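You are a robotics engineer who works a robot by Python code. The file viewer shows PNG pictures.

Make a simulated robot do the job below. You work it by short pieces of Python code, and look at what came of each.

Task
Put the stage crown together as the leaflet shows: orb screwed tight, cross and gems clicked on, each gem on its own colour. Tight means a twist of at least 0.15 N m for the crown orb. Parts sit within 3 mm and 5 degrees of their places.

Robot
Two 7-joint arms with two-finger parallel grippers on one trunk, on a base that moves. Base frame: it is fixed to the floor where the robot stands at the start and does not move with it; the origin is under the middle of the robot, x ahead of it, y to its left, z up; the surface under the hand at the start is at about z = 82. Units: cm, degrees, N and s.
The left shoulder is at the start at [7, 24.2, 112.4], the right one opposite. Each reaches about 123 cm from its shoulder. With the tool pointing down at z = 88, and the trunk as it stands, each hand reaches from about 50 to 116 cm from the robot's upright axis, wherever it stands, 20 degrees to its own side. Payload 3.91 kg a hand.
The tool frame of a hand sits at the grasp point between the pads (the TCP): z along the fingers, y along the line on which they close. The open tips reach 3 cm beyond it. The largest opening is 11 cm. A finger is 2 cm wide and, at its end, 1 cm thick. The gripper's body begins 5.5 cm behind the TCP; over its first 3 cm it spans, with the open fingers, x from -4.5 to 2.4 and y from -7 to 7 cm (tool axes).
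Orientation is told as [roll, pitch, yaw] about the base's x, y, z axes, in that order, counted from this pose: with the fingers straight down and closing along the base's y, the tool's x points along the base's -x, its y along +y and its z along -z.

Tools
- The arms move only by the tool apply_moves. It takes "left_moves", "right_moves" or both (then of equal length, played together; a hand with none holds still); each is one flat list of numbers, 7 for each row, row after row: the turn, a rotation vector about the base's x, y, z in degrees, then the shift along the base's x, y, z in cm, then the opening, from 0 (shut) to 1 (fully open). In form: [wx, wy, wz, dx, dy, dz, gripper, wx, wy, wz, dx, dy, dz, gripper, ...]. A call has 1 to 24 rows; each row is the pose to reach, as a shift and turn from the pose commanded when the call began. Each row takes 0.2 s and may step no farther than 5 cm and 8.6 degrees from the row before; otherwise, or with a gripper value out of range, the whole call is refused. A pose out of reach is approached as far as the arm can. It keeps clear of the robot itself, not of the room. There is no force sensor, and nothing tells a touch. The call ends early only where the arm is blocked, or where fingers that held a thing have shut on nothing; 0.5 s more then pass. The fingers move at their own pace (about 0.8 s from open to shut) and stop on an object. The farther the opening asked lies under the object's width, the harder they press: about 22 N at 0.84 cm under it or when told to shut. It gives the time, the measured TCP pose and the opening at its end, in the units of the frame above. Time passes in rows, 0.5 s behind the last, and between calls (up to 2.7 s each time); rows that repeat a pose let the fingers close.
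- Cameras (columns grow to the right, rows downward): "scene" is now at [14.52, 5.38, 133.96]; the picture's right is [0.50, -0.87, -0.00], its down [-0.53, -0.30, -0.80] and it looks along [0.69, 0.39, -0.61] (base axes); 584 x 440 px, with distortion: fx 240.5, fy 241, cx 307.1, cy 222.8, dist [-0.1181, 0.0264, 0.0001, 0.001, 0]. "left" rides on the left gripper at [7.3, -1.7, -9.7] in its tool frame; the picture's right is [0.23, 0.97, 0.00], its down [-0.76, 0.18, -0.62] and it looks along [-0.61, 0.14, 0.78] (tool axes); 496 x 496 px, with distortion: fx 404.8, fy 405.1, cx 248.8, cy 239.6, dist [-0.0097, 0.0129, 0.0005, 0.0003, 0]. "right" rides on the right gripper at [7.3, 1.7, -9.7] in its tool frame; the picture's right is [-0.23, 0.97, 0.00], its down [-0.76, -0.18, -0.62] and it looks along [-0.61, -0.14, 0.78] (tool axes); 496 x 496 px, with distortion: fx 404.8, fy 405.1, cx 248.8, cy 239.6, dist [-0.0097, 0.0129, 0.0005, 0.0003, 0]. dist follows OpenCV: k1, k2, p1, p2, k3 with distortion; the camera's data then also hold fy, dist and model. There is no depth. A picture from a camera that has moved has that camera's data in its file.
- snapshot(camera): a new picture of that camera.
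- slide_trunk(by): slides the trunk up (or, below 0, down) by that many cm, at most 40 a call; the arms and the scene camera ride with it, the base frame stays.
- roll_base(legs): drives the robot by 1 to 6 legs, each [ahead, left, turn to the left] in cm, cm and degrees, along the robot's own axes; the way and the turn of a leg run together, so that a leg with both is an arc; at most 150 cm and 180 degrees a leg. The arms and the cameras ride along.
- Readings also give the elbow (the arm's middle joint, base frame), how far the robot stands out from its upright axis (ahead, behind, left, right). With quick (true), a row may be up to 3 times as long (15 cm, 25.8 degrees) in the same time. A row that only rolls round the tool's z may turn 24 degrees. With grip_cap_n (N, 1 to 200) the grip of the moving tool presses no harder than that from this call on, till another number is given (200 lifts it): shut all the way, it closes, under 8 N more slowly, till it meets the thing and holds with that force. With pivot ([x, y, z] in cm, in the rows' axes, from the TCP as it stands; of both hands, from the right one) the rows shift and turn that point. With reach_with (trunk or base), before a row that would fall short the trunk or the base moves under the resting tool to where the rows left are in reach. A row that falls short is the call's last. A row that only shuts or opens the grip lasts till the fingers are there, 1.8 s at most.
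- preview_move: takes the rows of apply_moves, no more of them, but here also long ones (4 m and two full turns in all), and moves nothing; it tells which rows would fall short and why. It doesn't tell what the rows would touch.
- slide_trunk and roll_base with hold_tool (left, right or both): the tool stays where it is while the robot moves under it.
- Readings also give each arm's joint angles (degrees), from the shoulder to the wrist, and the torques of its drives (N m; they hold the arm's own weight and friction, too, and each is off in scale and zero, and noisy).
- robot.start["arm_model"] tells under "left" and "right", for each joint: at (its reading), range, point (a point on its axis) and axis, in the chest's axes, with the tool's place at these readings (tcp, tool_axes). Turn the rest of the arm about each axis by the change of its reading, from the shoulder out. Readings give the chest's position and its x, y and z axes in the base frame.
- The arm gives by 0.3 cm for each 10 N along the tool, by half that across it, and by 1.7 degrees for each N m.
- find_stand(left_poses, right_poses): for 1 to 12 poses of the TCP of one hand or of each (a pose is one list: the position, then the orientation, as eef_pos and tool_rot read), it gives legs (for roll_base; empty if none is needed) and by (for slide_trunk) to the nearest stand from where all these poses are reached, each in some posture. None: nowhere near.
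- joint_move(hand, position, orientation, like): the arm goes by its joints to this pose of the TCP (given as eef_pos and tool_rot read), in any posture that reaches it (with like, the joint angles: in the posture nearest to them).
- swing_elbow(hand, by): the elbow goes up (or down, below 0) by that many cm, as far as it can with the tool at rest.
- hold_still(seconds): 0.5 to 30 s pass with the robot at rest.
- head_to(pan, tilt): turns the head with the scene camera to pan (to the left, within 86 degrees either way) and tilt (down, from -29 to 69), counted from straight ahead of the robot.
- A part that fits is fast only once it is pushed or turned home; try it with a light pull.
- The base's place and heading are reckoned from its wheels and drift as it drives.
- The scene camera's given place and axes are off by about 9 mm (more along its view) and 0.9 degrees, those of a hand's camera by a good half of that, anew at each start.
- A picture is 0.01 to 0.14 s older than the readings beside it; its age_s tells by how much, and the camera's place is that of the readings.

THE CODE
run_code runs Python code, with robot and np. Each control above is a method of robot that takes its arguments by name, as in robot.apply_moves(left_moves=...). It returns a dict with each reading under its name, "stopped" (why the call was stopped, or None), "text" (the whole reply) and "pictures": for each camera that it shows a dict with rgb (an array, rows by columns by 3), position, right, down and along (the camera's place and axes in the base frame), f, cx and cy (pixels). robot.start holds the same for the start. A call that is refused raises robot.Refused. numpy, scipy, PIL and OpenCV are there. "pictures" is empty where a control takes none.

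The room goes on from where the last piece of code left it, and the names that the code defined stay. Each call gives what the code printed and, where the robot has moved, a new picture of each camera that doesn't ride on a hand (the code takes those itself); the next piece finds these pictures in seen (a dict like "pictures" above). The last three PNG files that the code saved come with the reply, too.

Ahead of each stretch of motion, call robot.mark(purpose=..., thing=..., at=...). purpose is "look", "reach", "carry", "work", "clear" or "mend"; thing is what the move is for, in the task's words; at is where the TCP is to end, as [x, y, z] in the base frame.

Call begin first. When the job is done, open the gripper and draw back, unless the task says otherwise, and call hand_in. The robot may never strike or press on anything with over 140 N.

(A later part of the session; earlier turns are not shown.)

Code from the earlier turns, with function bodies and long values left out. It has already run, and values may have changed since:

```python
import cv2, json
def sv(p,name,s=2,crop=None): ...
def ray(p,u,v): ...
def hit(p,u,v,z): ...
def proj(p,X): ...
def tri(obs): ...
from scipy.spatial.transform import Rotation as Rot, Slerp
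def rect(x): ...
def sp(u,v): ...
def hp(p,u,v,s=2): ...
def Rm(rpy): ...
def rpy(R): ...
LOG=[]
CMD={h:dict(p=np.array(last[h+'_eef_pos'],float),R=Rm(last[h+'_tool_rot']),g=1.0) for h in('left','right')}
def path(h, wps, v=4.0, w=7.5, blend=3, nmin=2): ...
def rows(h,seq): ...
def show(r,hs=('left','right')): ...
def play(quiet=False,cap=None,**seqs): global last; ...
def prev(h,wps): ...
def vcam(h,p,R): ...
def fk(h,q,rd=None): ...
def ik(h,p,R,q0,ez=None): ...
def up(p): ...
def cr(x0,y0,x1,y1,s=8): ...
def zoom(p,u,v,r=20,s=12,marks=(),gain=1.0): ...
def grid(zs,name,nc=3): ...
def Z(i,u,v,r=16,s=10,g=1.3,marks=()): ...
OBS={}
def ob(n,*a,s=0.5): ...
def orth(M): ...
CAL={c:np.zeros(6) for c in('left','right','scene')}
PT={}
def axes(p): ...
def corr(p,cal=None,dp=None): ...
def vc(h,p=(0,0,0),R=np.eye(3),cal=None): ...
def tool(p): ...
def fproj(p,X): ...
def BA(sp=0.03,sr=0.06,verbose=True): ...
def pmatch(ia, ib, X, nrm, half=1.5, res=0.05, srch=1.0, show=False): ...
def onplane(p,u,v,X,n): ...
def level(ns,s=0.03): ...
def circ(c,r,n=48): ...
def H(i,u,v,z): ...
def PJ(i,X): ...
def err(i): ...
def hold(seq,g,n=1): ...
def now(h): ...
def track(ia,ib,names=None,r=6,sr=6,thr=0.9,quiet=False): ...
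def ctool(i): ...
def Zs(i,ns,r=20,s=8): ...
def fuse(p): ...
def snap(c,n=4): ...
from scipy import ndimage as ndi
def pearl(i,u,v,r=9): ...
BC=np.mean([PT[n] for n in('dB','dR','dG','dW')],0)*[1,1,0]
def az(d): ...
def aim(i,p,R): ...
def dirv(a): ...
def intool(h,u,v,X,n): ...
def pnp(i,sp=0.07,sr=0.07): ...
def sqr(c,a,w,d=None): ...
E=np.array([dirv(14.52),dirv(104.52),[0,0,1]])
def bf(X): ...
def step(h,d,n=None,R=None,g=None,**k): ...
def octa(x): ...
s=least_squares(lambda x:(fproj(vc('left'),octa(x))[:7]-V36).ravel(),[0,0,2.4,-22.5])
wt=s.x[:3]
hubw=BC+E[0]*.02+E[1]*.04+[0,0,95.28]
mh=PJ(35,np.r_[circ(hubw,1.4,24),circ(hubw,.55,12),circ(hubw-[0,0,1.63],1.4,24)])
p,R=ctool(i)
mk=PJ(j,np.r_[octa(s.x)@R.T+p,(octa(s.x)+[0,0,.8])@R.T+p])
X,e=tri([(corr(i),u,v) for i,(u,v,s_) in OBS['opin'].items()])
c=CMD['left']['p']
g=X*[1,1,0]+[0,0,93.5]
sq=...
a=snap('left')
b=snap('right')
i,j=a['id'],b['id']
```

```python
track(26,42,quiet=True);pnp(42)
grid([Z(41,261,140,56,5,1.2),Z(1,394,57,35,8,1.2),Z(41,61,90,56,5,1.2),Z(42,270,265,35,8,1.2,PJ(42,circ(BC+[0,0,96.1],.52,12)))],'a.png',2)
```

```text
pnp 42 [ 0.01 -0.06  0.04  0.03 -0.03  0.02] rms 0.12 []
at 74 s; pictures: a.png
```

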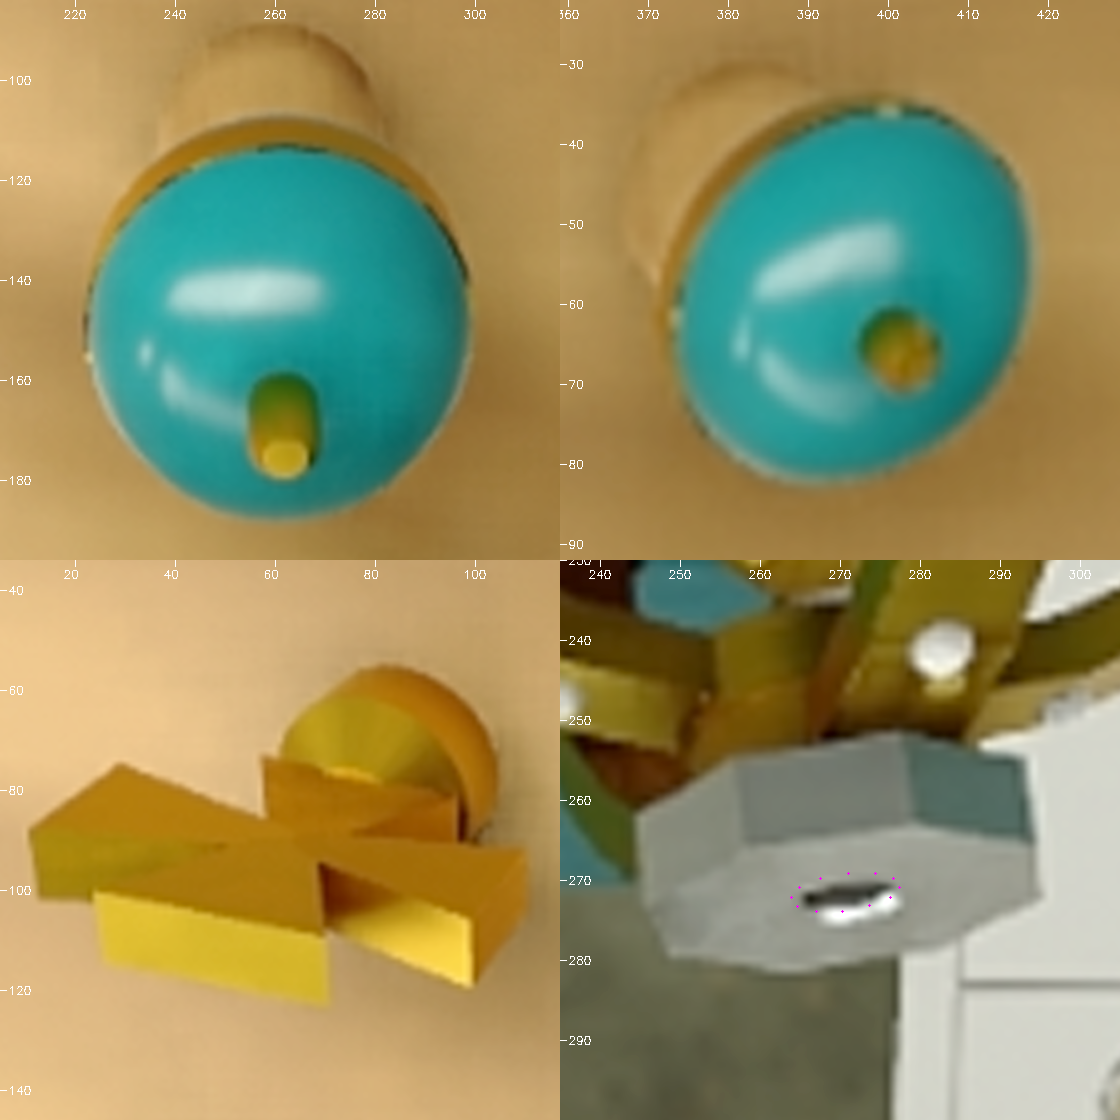

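```python
ob('opin',1,402.2,67.6,41,262,175.6);ob('oc',1,395.3,58.8,41,260.8,150.6,s=.8);ob('x1',41,25.8,113.8);ob('x2',41,70.8,123);ob('x3',41,24.2,100.2,12,127,115.5);ob('x4',41,70,109.4,12,128.25,85.25)
ob('bc3',1,458.3,3.7,41,384.7,80.2,s=1)
OBS['k2'].pop(12);OBS['k2'].pop(15)
keep={0,1,2,3,4,5,7,8,9,10,12,15,16,21,27,32,34,37,41}
OBSALL=OBS;OBS={n:{i:v for i,v in o.items() if i in keep} for n,o in OBSALL.items()}
PTold=dict(PT);CALold=dict(CAL)
BA(sp=0.06,sr=0.06,verbose=False);OBS=OBSALL
for n in['opin','oc','x1','x2','x3','x4','bc','bc3','dB','dR','dG','dW','wash']:print(n,PT[n],PT[n]-PTold.get(n,PT[n]))
BC=np.mean([PT[n] for n in('dB','dR','dG','dW')],0)*[1,1,0];print(BC)
print('holder',H(41,259.8,112.3,PT['bc'][2]),'r',38.2/404.8*((PT['oc']-corr(41)['position'])@corr(41)['along']),ctool(41)[0])
```

```text
rms 0.4033069066246805 fw [0.96 3.01 0.07]
left [-0.22  0.03 -1.   -0.4  -0.07  0.27] +- [0.03 0.04 0.07 0.1  0.08 0.05]
right [ 0.05 -0.03 -0.23 -0.57  0.08  0.16] +- [0.03 0.04 0.07 0.09 0.09 0.07]
scene [ 0.82 -0.81 -0.61 -0.44  0.5   0.58] +- [0.36 0.3  0.18 0.21 0.24 0.12]
opin [53.76 74.5  89.4 ] [0. 0. 0.]
oc [53.62 74.42 87.5 ] [0. 0. 0.]
x1 [56.47 65.   87.76] [-0.    0.02 -0.01]
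x2 [56.01 66.75 87.74] [0.01 0.01 0.04]
x3 [55.87 64.86 87.84] [0. 0. 0.]
x4 [55.41 66.58 87.83] [0. 0. 0.]
bc [73.81 64.26 82.72] [0.05 0.   0.  ]
bc3 [49.31 79.36 82.83] [0. 0. 0.]
dB [80.53  6.06 88.07] [-0.01 -0.02  0.  ]
dR [77.58 17.42 88.08] [-0.   -0.02 -0.  ]
dG [93.68  9.45 88.08] [-0.01 -0.02 -0.  ]
dW [90.74 20.8  88.09] [ 0.01 -0.03 -0.02]
wash [104.32  16.42  82.77] [-0.02 -0.05  0.02]
[85.63 13.43  0.  ]
holder [53.72 74.52 82.72] r 1.6856510495856651 [53.7  74.15 93.37]
at 74 s; pictures: none, as the robot has not moved
```

```python
print([(z,PJ(41,circ([53.74,74.51,z],1.72))[:,1].min().round(1)) for z in(86.2,86.4,86.6,86.8,87,87.2)])
g=np.array([53.72,74.53,88.87])
robot.mark(purpose='reach',thing='orb',at=list(g))
play(left=hold(path('left',[(g+[0,0,2],None,None),(g,None,0.44)],v=[2,1.2],blend=2),0))
a=snap('left');i=a['id'];track(41,i,['bc3','x1','x2','x3','x4'],thr=.85);pnp(i);print(ctool(i)[0],rpy(ctool(i)[1]));grid([Z(i,255,190,60,8,1.3)],'a.png',1)
```

```text
[(86.2, np.float64(104.7)), (86.4, np.float64(106.4)), (86.6, np.float64(108.1)), (86.8, np.float64(109.8)), (87, np.float64(111.6)), (87.2, np.float64(113.4))]
6 rows
left t 75.8 pos [53.72, 74.43, 88.87] rot [0.2, 0.2, 14.7] gap 3.36 | cmd [53.72 74.53 88.87] [ 0.   0.  14.6] 
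   q [86.4, 85.4, -90.8, 114.6, 87.5, -86.0, 28.2] tau [21.41, 2.19, 20.85, 1.0, 0.08, -0.01, -0.29] elbow [4.07, 81.83, 111.97]
pic 43 left
[('bc3', [1.8, -1.1])]
pnp 43 [-0.04  0.03  0.03 -0.01 -0.01  0.  ] rms 0.30 []
[53.8  74.44 88.84] [ 0.17  0.12 14.67]
at 76 s; pictures: scene, a.png
```

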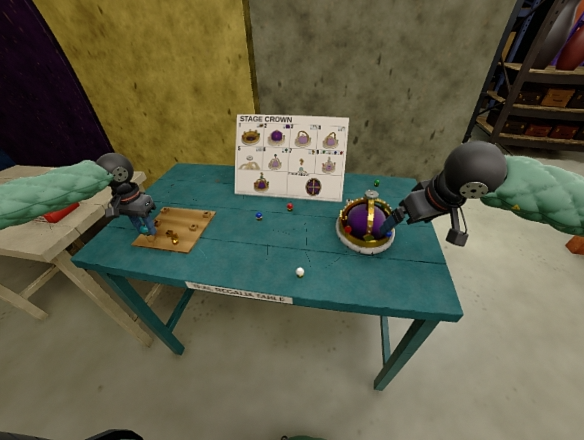

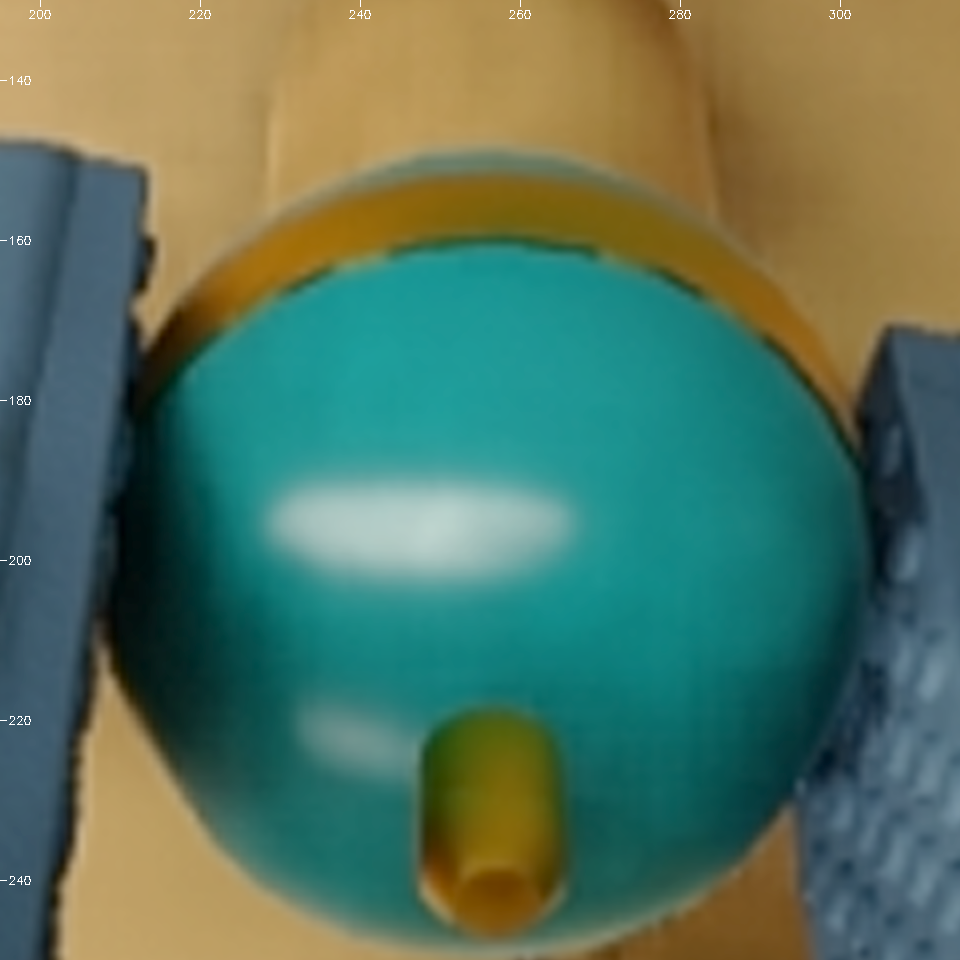

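```python
p43,R43=ctool(43);pt=R43.T@(H(43,257,242.8,89.4)-p43);print('pin top in tool',pt)
Rt=Rm((0,0,95));t=BC+E[1]*.04+[0,0,103.5]-Rt@(pt*[1,1,0])
prev('left',[(CMD['left']['p']+[0,0,14],CMD['left']['R'],0),(t,Rt,0)]+[(t-[0,0,4],Rm((0,0,y)),0) for y in(95,0,-90,-160)])
c=CMD['left']['p']
robot.mark(purpose='carry',thing='orb',at=list(t-[0,0,3]))
sq=path('left',[(c+[0,0,6],None,None),((62,58,104),Rm((0,0,36)),None),(t+[0,0,3.5],Rt,None),(t+[0,0,1],None,None),(t,None,None)],v=[2,4,4.6,2,.8],w=8)
play(left=sq)
a=snap('left');b=snap('right');i,j=a['id'],b['id'];print(ctool(i)[0],rpy(ctool(i)[1]));sv(a,'l.png');sv(b,'r.png')
```

```text
pin top in tool [-0.04  0.03 -0.56]
every row is in reach
25 rows
left t 82.0 pos [85.76, 13.5, 103.59] rot [0.4, 0.0, 94.8] gap 3.36 | cmd [ 85.66  13.43 103.5 ] [ 0.  0. 95.] 
   q [98.3, 18.1, -88.8, 94.6, 97.9, -93.0, 155.8] tau [49.06, 1.68, 22.29, -2.88, -0.08, 0.03, -0.36] elbow [57.16, 55.03, 120.31]
pic 44 left
pic 45 right
[ 85.76  13.52 103.5 ] [ 0.4  -0.16 94.75]
at 82 s; pictures: scene, l.png, r.png
```

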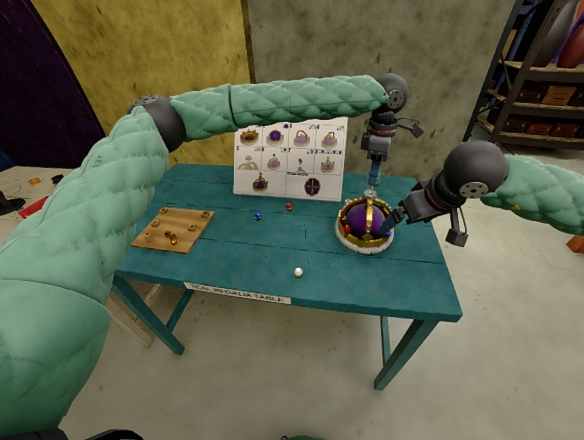

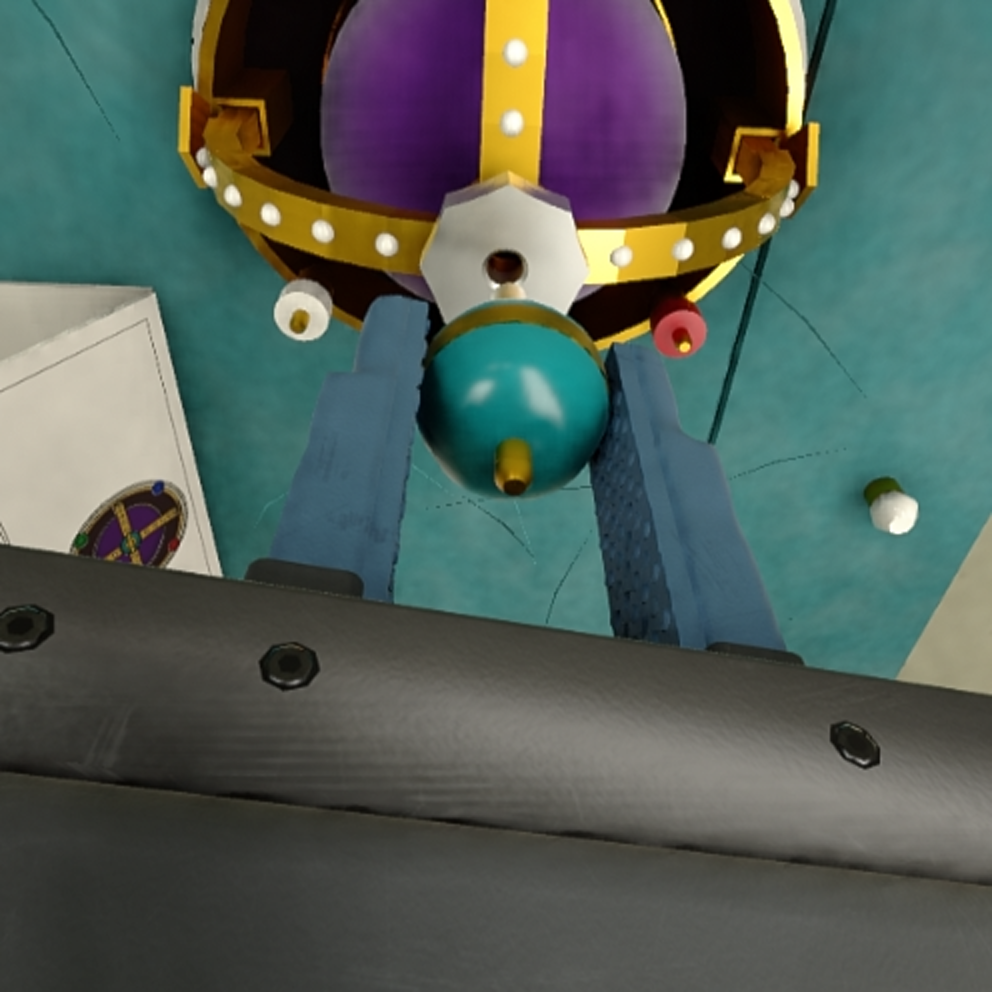

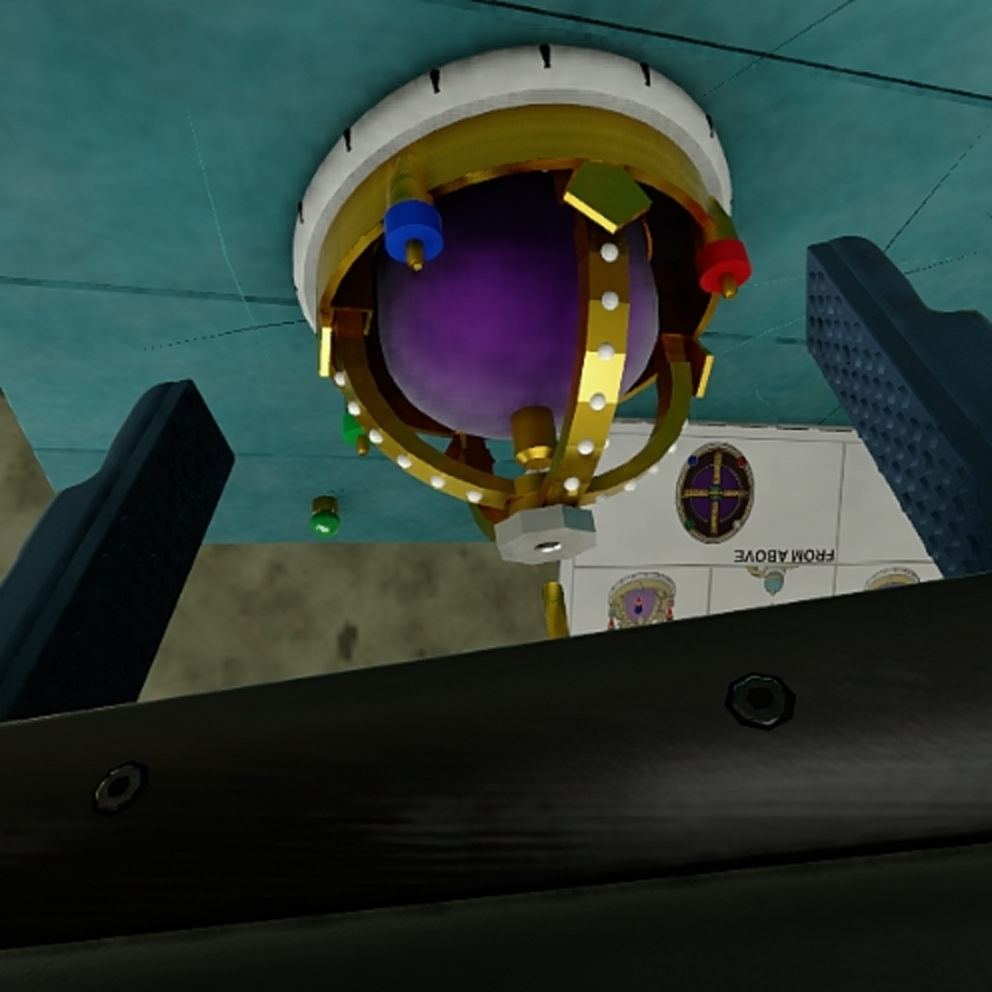

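```python
track(38,45,quiet=True);pnp(45)
grid([Z(44,254,138,20,12,1.3),Z(45,276,288,30,8,1.3),Z(44,257,232,20,12,1.3,[(257,242.8)])],'a.png',3)
grid(Zs(44,['dW','dR','Lr'],20,8)+[Z(44,445,252,20,8)],'b.png',4)
```

```text
pnp 45 [-0.05 -0.02  0.04  0.03 -0.01 -0.03] rms 0.23 []
dW origin [132 138]; dR origin [322 147]; Lr origin [ 54 139];
at 82 s; pictures: a.png, b.png
```

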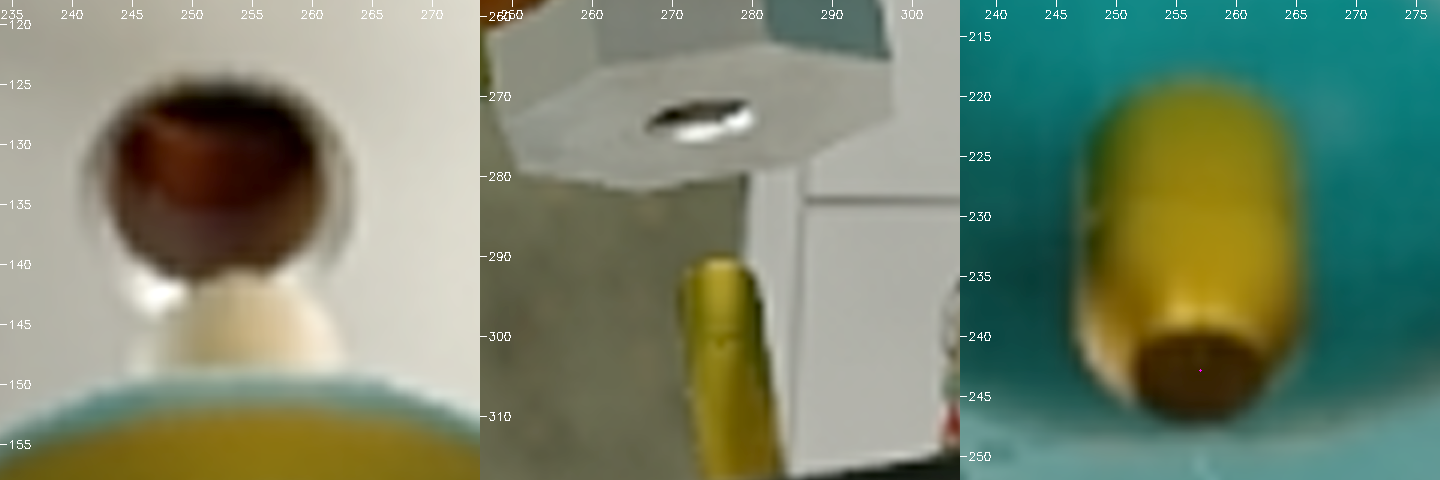

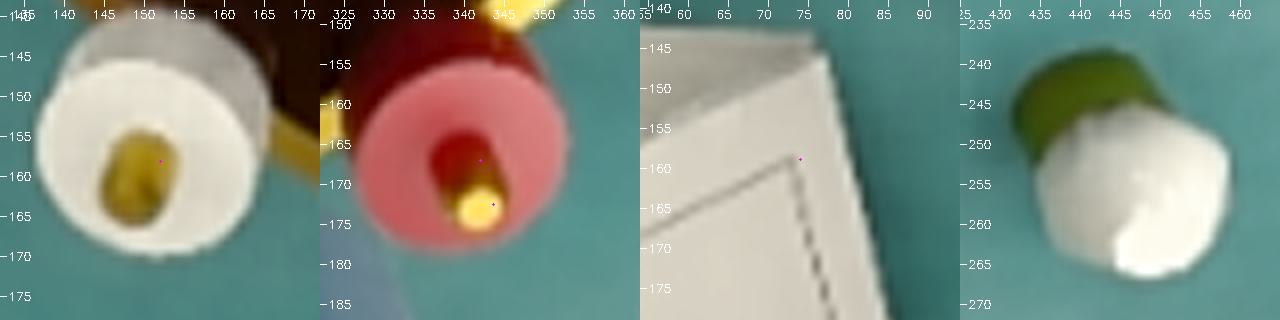

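```python
ob('dW',44,150.25,158.1);ob('dR',44,339.7,166.9);ob('pR',44,341.9,173);ob('Lr',44,73.1,158.5);ob('gW',44,446.6,255.3);pnp(44)
X,e=tri([(corr(44),252.25,134.4),(corr(45),273.6,273)]);print('hole',bf(X),e)
Y,e=tri([(corr(44),254.6,145.5),(corr(45),276,291.3)]);print('tip',bf(Y),e)
p,R=ctool(44);print('tool',bf(p),'cmd',bf(CMD['left']['p']),rpy(R),'tip in tool',R.T@(Y-p),'pin',bf(p+R@pt))
for u,v,z in[(512,122,94.13),(514,51,93.52),(386,244,94.92),(622,257,94.92),(322,231,94.3),(683,249,94.3)]:print(bf(H(44,(u-.5)/2,(v-.5)/2,z)))
```

```text
pnp 44 [ 0.1   0.01 -0.04 -0.01  0.04 -0.02] rms 0.30 []
hole [ 0.05  0.03 96.17] [0.01, 0.01]
tip [-0.03 -0.06 97.64] [0.07, 0.07]
tool [  0.04   0.02 103.54] cmd [  0.03  -0.01 103.5 ] [ 0.42 -0.16 94.78] tip in tool [0.11 0.02 5.9 ] pin [  0.02   0.06 104.1 ]
[ 0.03 -2.71 94.13]
[ 0.06 -4.08 93.52]
[ 2.96  0.08 94.92]
[-2.89  0.11 94.92]
[ 4.62  0.09 94.3 ]
[-4.53  0.08 94.3 ]
at 82 s; pictures: none, as the robot has not moved
```

```python
def rot(ax,d): return Rot.from_rotvec(np.array(ax,float)*d,degrees=True).as_matrix()
Rt=rot(E[0],.6)@CMD['left']['R'];c=CMD['left']['p']+E[0]*.05+E[1]*.03
play(left=[(c-[0,0,d],Rt,0) for d in(.5,1,1.4,1.75,2.05)])
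def look(ri=44,rj=45):
    global i,j,p,R
    a=snap('left');b=snap('right');i,j=a['id'],b['id']
    if ri is not None:track(ri,i,quiet=True);pnp(i) if any(i in o for o in OBS.values()) else None
    track(rj,j,quiet=True);pnp(j);p,R=ctool(i);print('tool',bf(p),rpy(R),'cmd',bf(CMD['left']['p']))
look();tt=np.array([.11,.02,5.9]);print('tip',bf(p+R@tt))
grid([Z(i,254,170,80,4,1.3),Z(j,276,280,40,8,1.3,[(273.6,273)])],'a.png',2)
```

```text
5 rows
left t 83.4 pos [85.7, 13.52, 101.36] rot [0.5, -0.7, 94.8] gap 3.36 | cmd [ 85.7   13.48 101.45] [ 0.1  -0.59 95.  ] 
   q [97.1, 18.0, -89.7, 94.8, 96.5, -92.5, 155.9] tau [49.63, 0.98, 22.32, -2.15, 0.0, 0.17, -0.33] elbow [57.22, 55.13, 119.32]
pic 46 left
pic 47 right
pnp 46 [ 0.01 -0.02 -0.01  0.01  0.01 -0.01] rms 0.14 []
pnp 47 [-0.06 -0.02  0.03  0.03 -0.01 -0.04] rms 0.23 []
tool [  0.17   0.01 101.35] [ 0.47 -0.73 94.79] cmd [  0.08   0.02 101.45]
tip [ 0.09 -0.02 95.45]
at 83 s; pictures: scene, a.png
```

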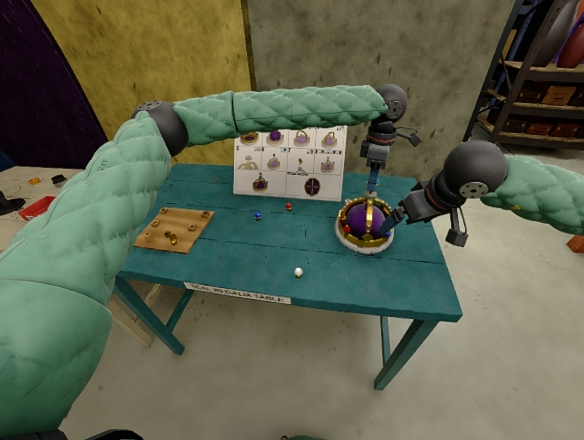

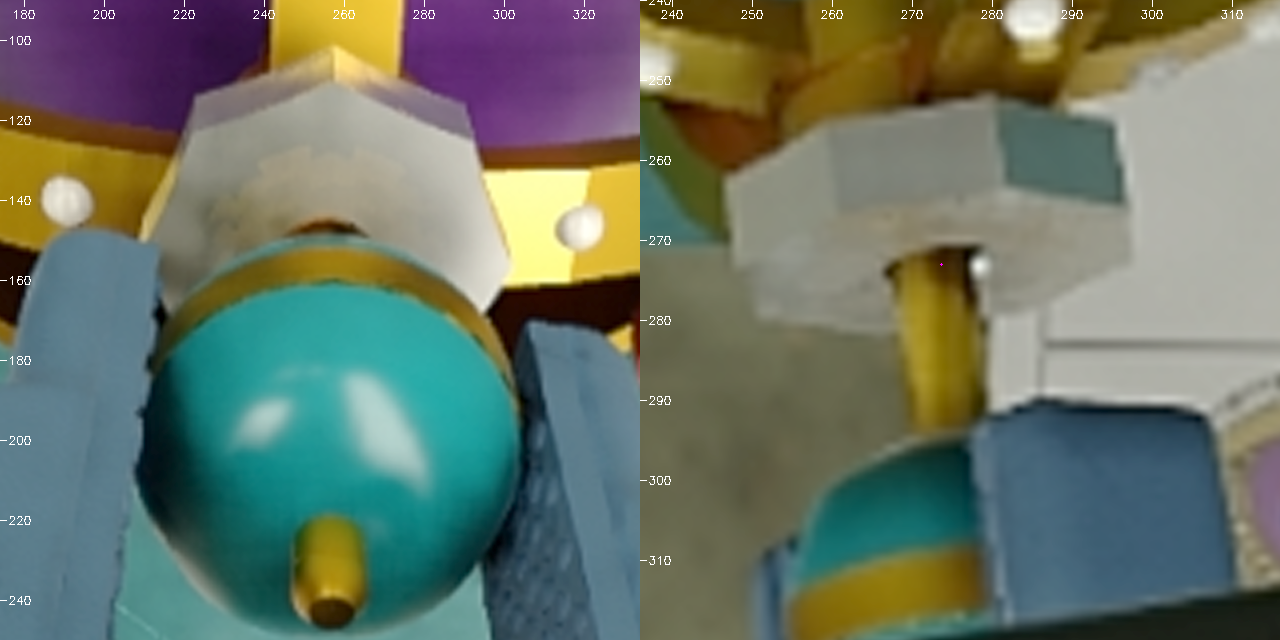

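```python
c=CMD['left']['p']-E[0]*.05+E[1]*.02
play(left=[(c-[0,0,d],Rt,0) for d in(.3,.6,.9,1.2)])
look(46);print('tip',bf(p+R@tt))
grid([Z(i,254,170,80,4,1.3),Z(j,276,270,40,8,1.3,[(273.6,273)])],'a.png',2)
```

```text
4 rows
left t 84.5 pos [85.76, 13.51, 100.16] rot [0.3, -0.6, 94.8] gap 3.36 | cmd [ 85.64  13.48 100.25] [ 0.1  -0.59 95.  ] 
   q [96.4, 18.1, -90.1, 95.1, 95.8, -91.9, 156.1] tau [49.78, 1.25, 23.2, -2.96, 0.21, 0.22, -0.28] elbow [57.3, 55.46, 118.47]
pic 48 left
pic 49 right
pnp 48 [ 0.07  0.04  0.02 -0.02  0.03  0.  ] rms 0.14 []
pnp 49 [-0.06 -0.02  0.03  0.03 -0.01 -0.03] rms 0.23 []
tool [  0.09   0.08 100.13] [ 0.33 -0.7  94.8 ] cmd [  0.03   0.04 100.25]
tip [ 0.03  0.05 94.23]
at 85 s; pictures: scene, a.png
```

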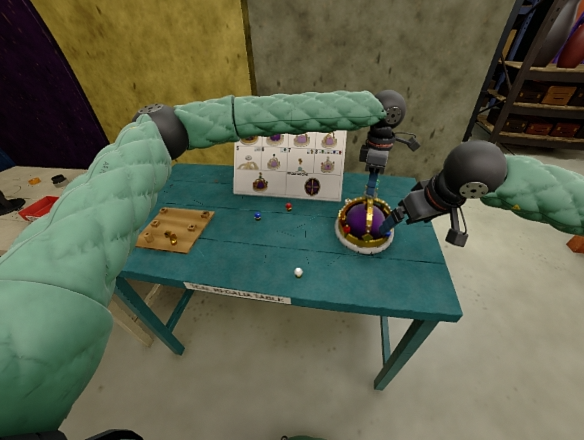

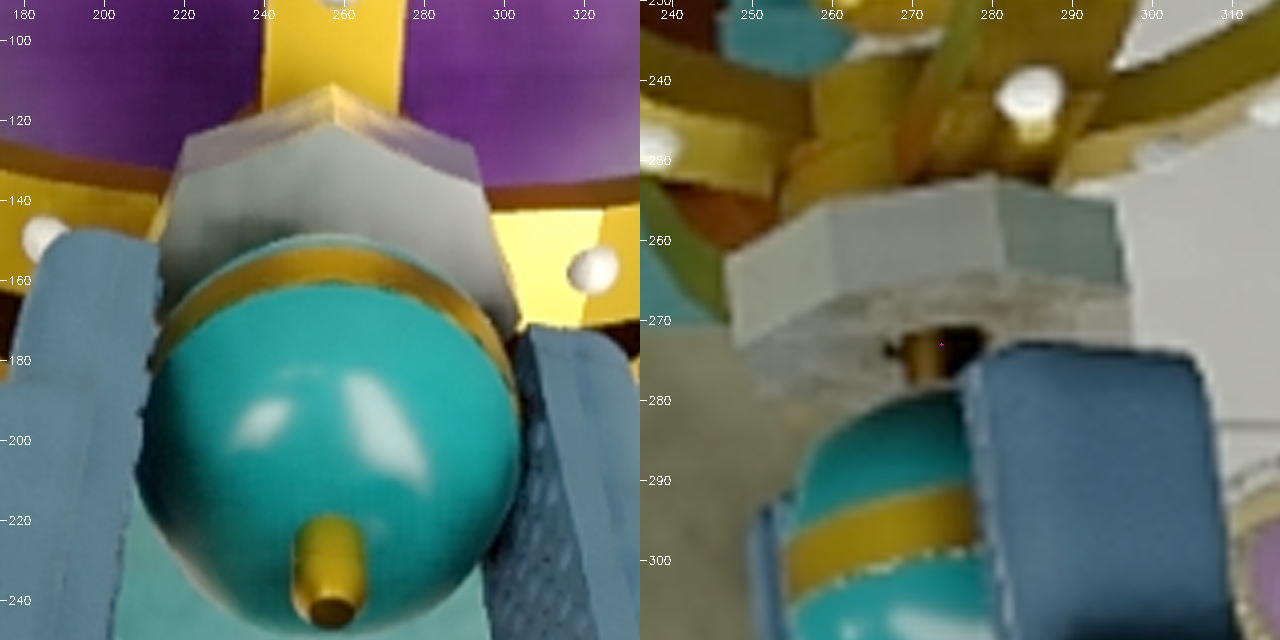

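```python
step('left',np.array([0,0,-.3])-E[0]*.03-E[1]*.02,2)
look(48);print('tip',bf(p+R@tt))
grid([Z(i,254,170,80,4,1.3),Z(j,276,270,40,8,1.3,[(273.6,273)])],'a.png',2)
```

```text
2 rows
left t 85.1 pos [85.67, 13.46, 100.2] rot [0.1, -0.8, 94.8] gap 3.36 | cmd [85.62 13.46 99.95] [ 0.1  -0.59 95.  ] 
   q [96.4, 18.1, -90.1, 95.4, 95.5, -91.7, 156.3] tau [46.51, 1.15, 19.3, -1.27, 0.09, 0.09, -0.33] elbow [57.37, 55.49, 118.25]
pic 50 left
pic 51 right
pnp 50 [ 0.   -0.02  0.03  0.01  0.    0.01] rms 0.19 []
pnp 51 [-0.06 -0.02  0.03  0.02 -0.07  0.01] rms 0.22 []
tool [  0.     0.03 100.04] [ 0.1  -0.8  94.76] cmd [-0.    0.02 99.95]
tip [-0.03  0.01 94.14]
at 85 s; pictures: scene, a.png
```

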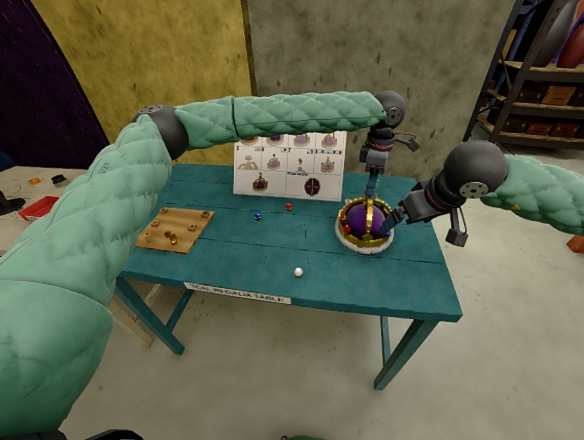

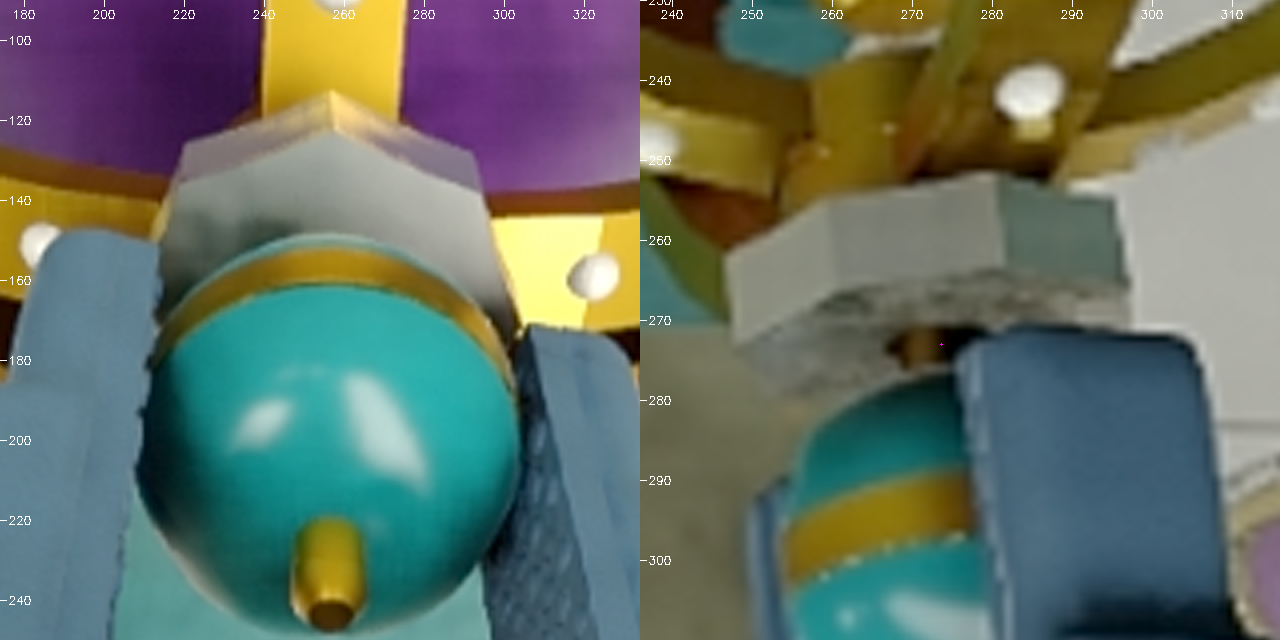

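```python
AX=BC+E[1]*.02
def screw(deg,dz,rate=15,g=None,axis=None,**k):
    c=CMD['left'];n=int(np.ceil(abs(deg)/rate));A=AX if axis is None else axis;sq=[]
    for m in range(1,n+1):
        Q=rot([0,0,1],deg*m/n);sq.append((A+Q@(c['p']-A)+[0,0,dz*m/n],Q@c['R'],c['g'] if g is None else g))
    return play(left=sq,**k)
robot.mark(purpose='work',thing='orb',at=list(CMD['left']['p']-[0,0,.5]))
try: screw(-120,-.07)
except robot.Refused as ex:
    print(ex);screw(-120,-.07,8.5)
look(None);print('tip',bf(p+R@tt))
grid([Z(i,254,170,80,4,1.3),Z(j,276,270,40,8,1.3,[(273.6,273)])],'a.png',2)
```

```text
8 rows
left t 87.1 pos [85.59, 13.38, 99.99] rot [0.4, -0.5, -24.8] gap 3.36 | cmd [85.63 13.46 99.88] [  0.1   -0.59 -25.  ] 
   q [94.3, 18.4, -87.7, 95.8, 93.4, -92.6, 36.8] tau [46.22, 0.85, 19.85, -1.43, -0.23, -0.04, -0.58] elbow [57.39, 55.71, 116.49]
pic 52 left
pic 53 right
pnp 53 [-0.07  0.    0.04  0.02 -0.01 -0.03] rms 0.25 []
tool [ -0.02  -0.09 100.  ] [  0.32  -0.62 -24.88] cmd [ 0.01  0.02 99.88]
tip [-0.02 -0.02 94.1 ]
at 87 s; pictures: scene, a.png
```

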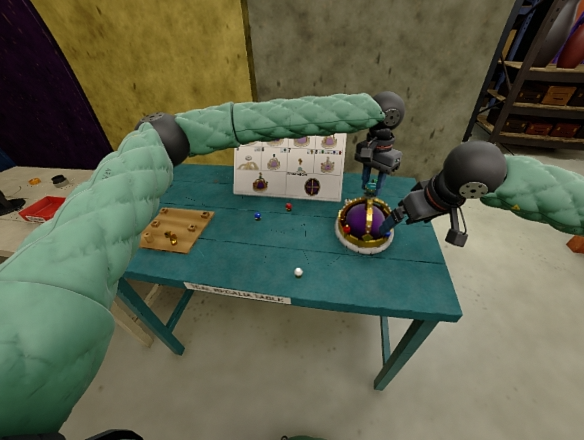

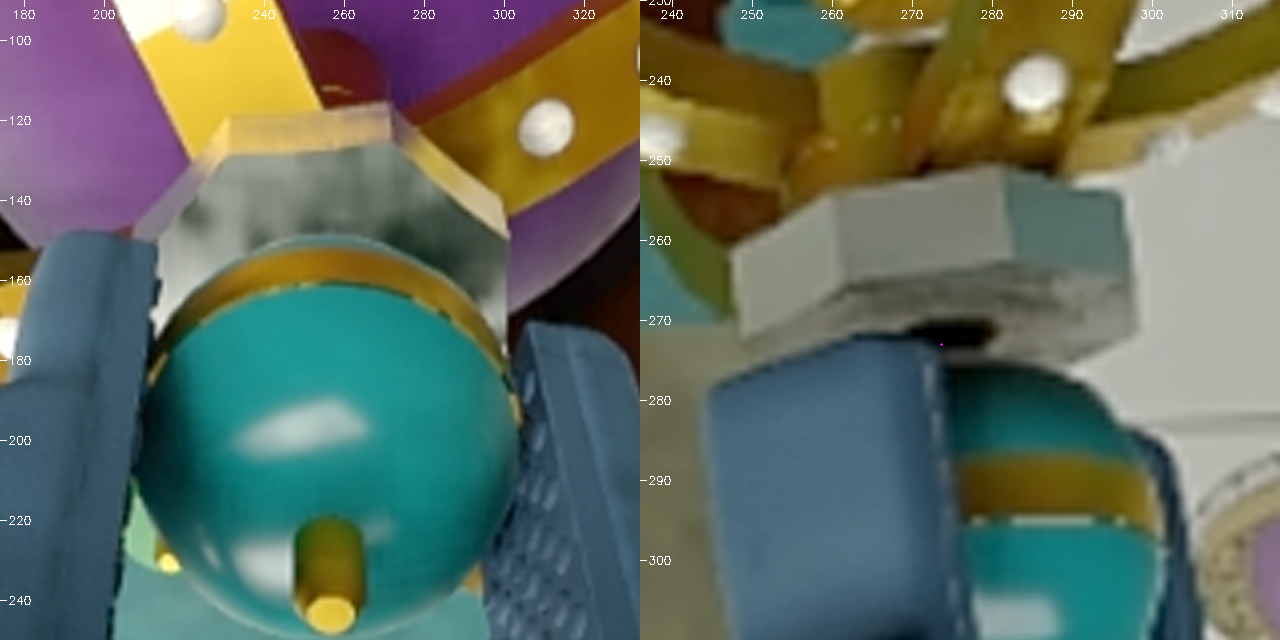

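```python
screw(-195,-.09,20)
look(None);print('tip',bf(p+R@tt))
def onaxis(j,u,v,r): return bf(onplane(corr(j),u,v,BC-dirv(36)*r,dirv(36)))
def girdle(j):
    a=LOG[j]['rgb'].astype(float);out=[]
    for ang in range(-60,61,15):
        zs=np.arange(96.6,98.8,.01);X=BC+1.7*dirv(216+ang)+np.outer(zs,[0,0,1]);m=PJ(j,X).astype(np.float32)
        c=cv2.remap(a.astype(np.float32),m[None,:,0],m[None,:,1],cv2.INTER_LINEAR)[0];gold=(c[:,0]>c[:,2])&(c[:,1]>30)
        teal=(c[:,1]>1.8*c[:,0])&(c[:,1]>.95*c[:,2])
        l,n=ndi.label(gold)
        for k in range(1,n+1):
            w=np.where(l==k)[0]
            if 30<len(w)<75 and w[0]>15 and teal[w[0]-15]:out.append((ang,round(zs[w[0]],2),round(zs[w[-1]],2)))
    return np.array(out)
for k in(49,51,53,j):print(k,girdle(k).tolist())
grid([Z(i,254,170,80,4,1.3),Z(j,276,270,40,8,1.3,[(273.6,273)])],'a.png',2)
```

```text
10 rows
left t 89.7 pos [85.64, 13.54, 99.91] rot [0.0, -0.6, 140.0] gap 3.36 | cmd [85.62 13.45 99.79] [  0.1   -0.59 140.  ] 
   q [91.1, 17.9, -84.4, 95.2, 91.5, -96.2, -158.4] tau [45.28, -0.47, 19.46, -2.03, 0.15, 0.4, -0.37] elbow [57.72, 55.39, 114.44]
pic 54 left
pic 55 right
pnp 55 [-0.04 -0.03  0.03  0.01 -0.07  0.01] rms 0.21 []
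tool [ 0.06  0.04 99.85] [  0.04  -0.63 139.94] cmd [-0.01  0.02 99.79]
tip [ 0.06 -0.01 93.95]
49 [[0.0, 98.11, 98.7], [15.0, 98.09, 98.7], [30.0, 98.08, 98.71], [45.0, 98.08, 98.7], [60.0, 98.06, 98.68]]
51 [[0.0, 97.98, 98.58], [15.0, 97.96, 98.58], [30.0, 97.96, 98.58], [45.0, 97.96, 98.58], [60.0, 97.94, 98.57]]
53 [[-60.0, 97.85, 98.47], [-45.0, 97.87, 98.47], [-30.0, 97.89, 98.51], [-15.0, 97.89, 98.49]]
55 [[-60.0, 97.84, 98.5], [-45.0, 97.87, 98.48], [-30.0, 97.88, 98.47]]
at 90 s; pictures: scene, a.png
```

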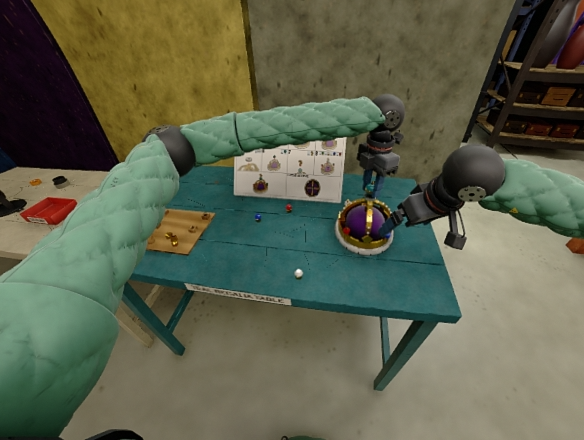

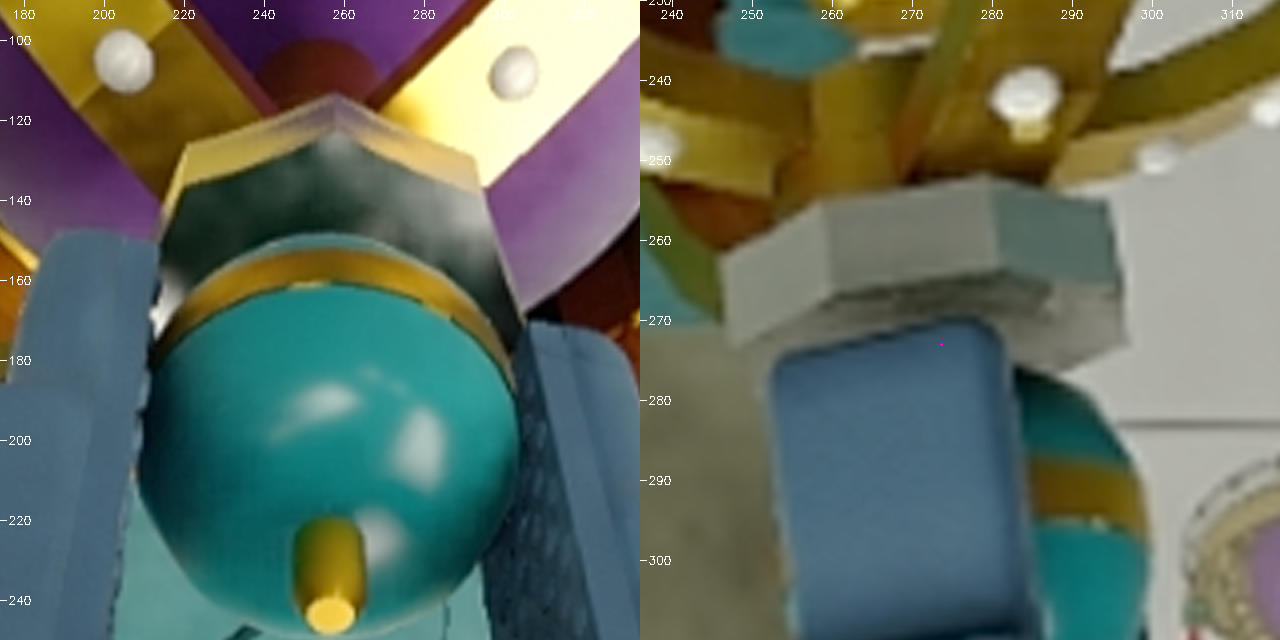

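```python
def rewind(y0,y1,z,pos=None):
    c=CMD['left'];n=int(np.ceil(abs(y1-y0)/23));P0=(AX if pos is None else pos)*[1,1,0]+[0,0,z]
    sq=[(c['p']*[1,1,0]+[0,0,z],c['R'],0.44),(P0,Rm((0,0,y0+8)),0.44)]
    sq+=[(P0,Rm((0,0,y0+8+(y1-y0-8)*m/n)),0.44) for m in range(1,n+1)]
    return play(left=sq)
rewind(-220,98,99.97)
look(None)
print(girdle(j).tolist())
grid([Z(i,254,170,80,4,1.3,[(257,242.8)]),Z(j,276,270,40,8,1.3,[(273.6,273)])],'a.png',2)
```

```text
16 rows
left t 93.4 pos [85.66, 13.34, 99.99] rot [0.2, -0.1, 98.3] gap 4.85 | cmd [85.63 13.45 99.97] [ 0.  0. 98.] 
   q [93.8, 18.1, -87.5, 95.4, 93.5, -93.2, 159.9] tau [47.38, 1.06, 22.29, -2.02, -0.04, 0.09, -0.34] elbow [57.82, 55.5, 116.86]
pic 56 left
pic 57 right
pnp 57 [-0.11 -0.03 -0.01  0.05 -0.03 -0.01] rms 0.24 []
tool [  0.05  -0.04 100.02] [ 0.18 -0.16 98.28] cmd [ 0.    0.02 99.97]
[[0.0, 97.87, 98.47], [15.0, 97.85, 98.48], [30.0, 97.84, 98.48], [45.0, 97.86, 98.48], [60.0, 97.84, 98.47]]
at 93 s; pictures: scene, a.png
```

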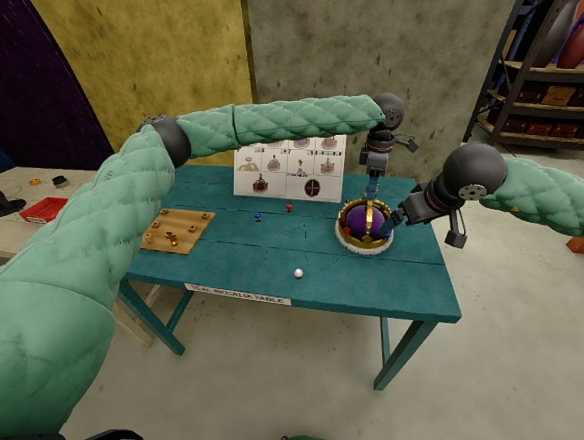

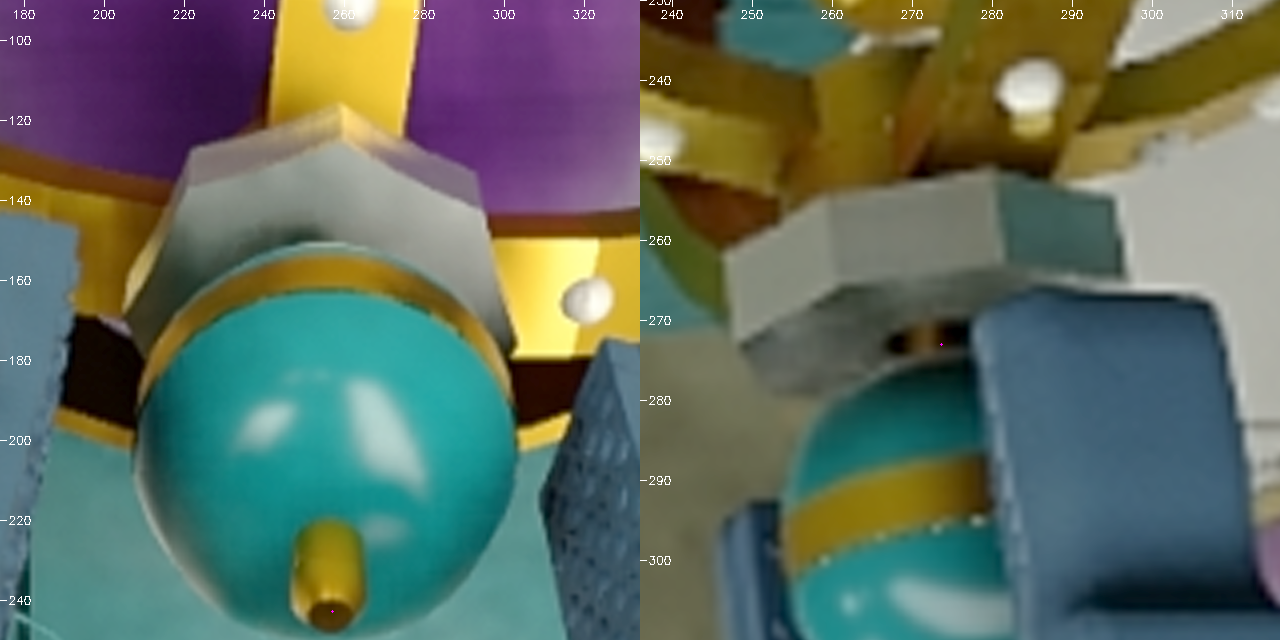

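```python
def stroke(deg,dz,press=.15,rate=20,cap=None,rest=False):
    c=CMD['left'];n=int(np.ceil(abs(deg)/rate));sq=[(c['p'],c['R'],0)]
    sq+=[(c['p']+[0,0,dz*m/n-press*min(m/2,1)],rot([0,0,1],deg*m/n)@c['R'],0) for m in range(1,n+1)]
    return play(left=sq,cap=cap)
stroke(-322,-.12)
b=snap('right');j=b['id'];track(45,j,quiet=True);pnp(j);print(girdle(j).tolist());j0=j
rewind(-224,98,99.85)
look(None)
print(girdle(j).tolist())
grid([Z(i,254,170,80,3,1.3,[(257,242.8)]),Z(j0,276,270,40,6,1.3,[(273.6,273)]),Z(j,276,270,40,6,1.3,[(273.6,273)])],'a.png',3)
```

```text
18 rows
left t 98.4 pos [85.51, 13.44, 99.87] rot [-0.3, 0.4, 135.8] gap 3.33 | cmd [85.63 13.45 99.7 ] [  0.   0. 136.] 
   q [90.7, 18.2, -83.9, 95.8, 90.6, -95.7, -162.4] tau [44.13, 2.06, 19.62, -1.04, -0.16, -0.17, -0.43] elbow [57.59, 55.7, 114.08]
pic 58 right
pnp 58 [ 0.01  0.05  0.1  -0.01 -0.06  0.02] rms 0.22 []
[[-60.0, 97.65, 98.28], [-45.0, 97.69, 98.28], [-30.0, 97.69, 98.31]]
16 rows
left t 102.0 pos [85.66, 13.48, 99.88] rot [0.0, 0.0, 98.3] gap 4.87 | cmd [85.63 13.45 99.85] [ 0.  0. 98.] 
   q [93.5, 18.3, -87.4, 95.5, 93.3, -93.1, 159.8] tau [48.1, -0.11, 22.09, -2.25, -0.1, -0.02, -0.6] elbow [57.47, 55.48, 116.24]
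pic 59 left
pic 60 right
pnp 60 [ 0.01 -0.05  0.01  0.05 -0.03  0.01] rms 0.25 []
tool [-0.01  0.03 99.85] [ 0.08 -0.05 98.25] cmd [ 0.    0.02 99.85]
[[0.0, 97.74, 98.36], [15.0, 97.73, 98.36], [30.0, 97.73, 98.36], [45.0, 97.73, 98.37], [60.0, 97.73, 98.37]]
at 102 s; pictures: scene, a.png
```

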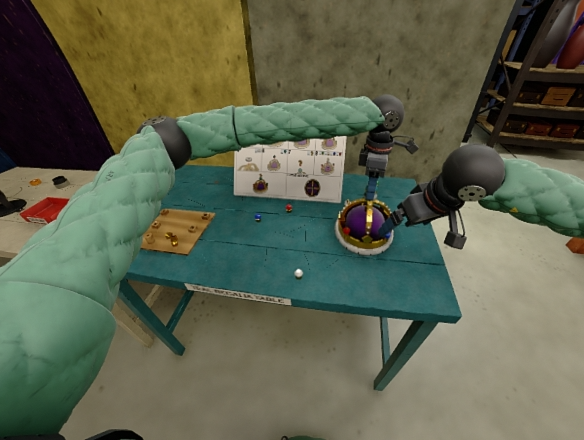

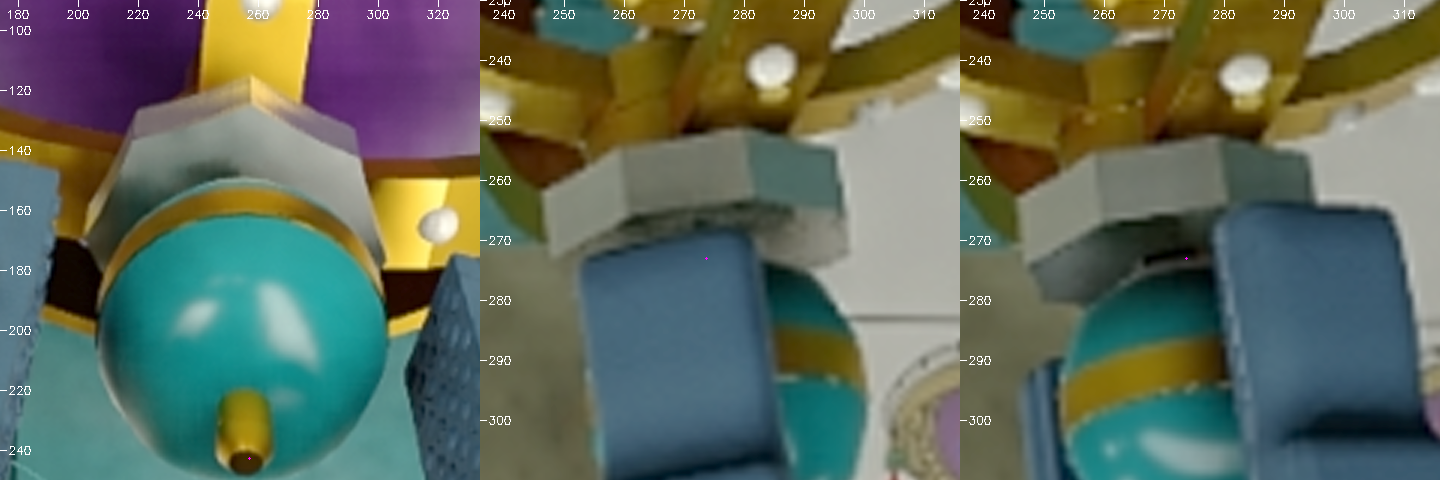

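```python
stroke(-322,-.11,press=.15,cap=12)
b=snap('right');j=b['id'];track(45,j,quiet=True);pnp(j);print(girdle(j).tolist());j0=j
rewind(-224,98,99.75)
look(None)
print(girdle(j).tolist())
grid([Z(47,276,295,20,12,1.5),Z(60,274,276,20,12,1.8),Z(j,274,276,20,12,1.8)],'a.png',3)
grid([Z(i,254,180,80,5,1.3,[(257,242.8)])],'b.png',1)
```

```text
18 rows
left t 106.9 pos [85.71, 13.41, 99.58] rot [0.2, -0.1, 135.6] gap 3.36 | cmd [85.63 13.45 99.59] [  0.   0. 136.] 
   q [90.6, 18.2, -84.1, 95.6, 90.8, -95.7, -162.7] tau [46.77, 1.99, 20.91, -2.23, -0.14, -0.84, -0.29] elbow [57.62, 55.5, 113.96]
pic 61 right
pnp 61 [-0.   -0.06 -0.02  0.04 -0.03  0.02] rms 0.24 []
[[-60.0, 97.57, 98.24], [-45.0, 97.62, 98.24], [-30.0, 97.64, 98.24]]
16 rows
left t 110.6 pos [85.63, 13.55, 99.87] rot [0.1, -0.1, 97.9] gap 4.86 | cmd [85.63 13.45 99.75] [ 0.  0. 98.] 
   q [93.7, 18.3, -87.5, 95.5, 93.5, -93.1, 159.5] tau [48.74, 0.44, 21.58, -2.84, 0.06, -0.1, -0.45] elbow [57.46, 55.4, 116.5]
pic 62 left
pic 63 right
pnp 63 [-0.   -0.06 -0.03  0.04 -0.02  0.02] rms 0.24 []
tool [-0.    0.1  99.87] [ 0.13 -0.14 97.89] cmd [ 0.    0.02 99.75]
[[0.0, 97.63, 98.25], [15.0, 97.62, 98.26], [30.0, 97.63, 98.26], [45.0, 97.64, 98.28], [60.0, 97.63, 98.26]]
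at 111 s; pictures: scene, a.png, b.png
```

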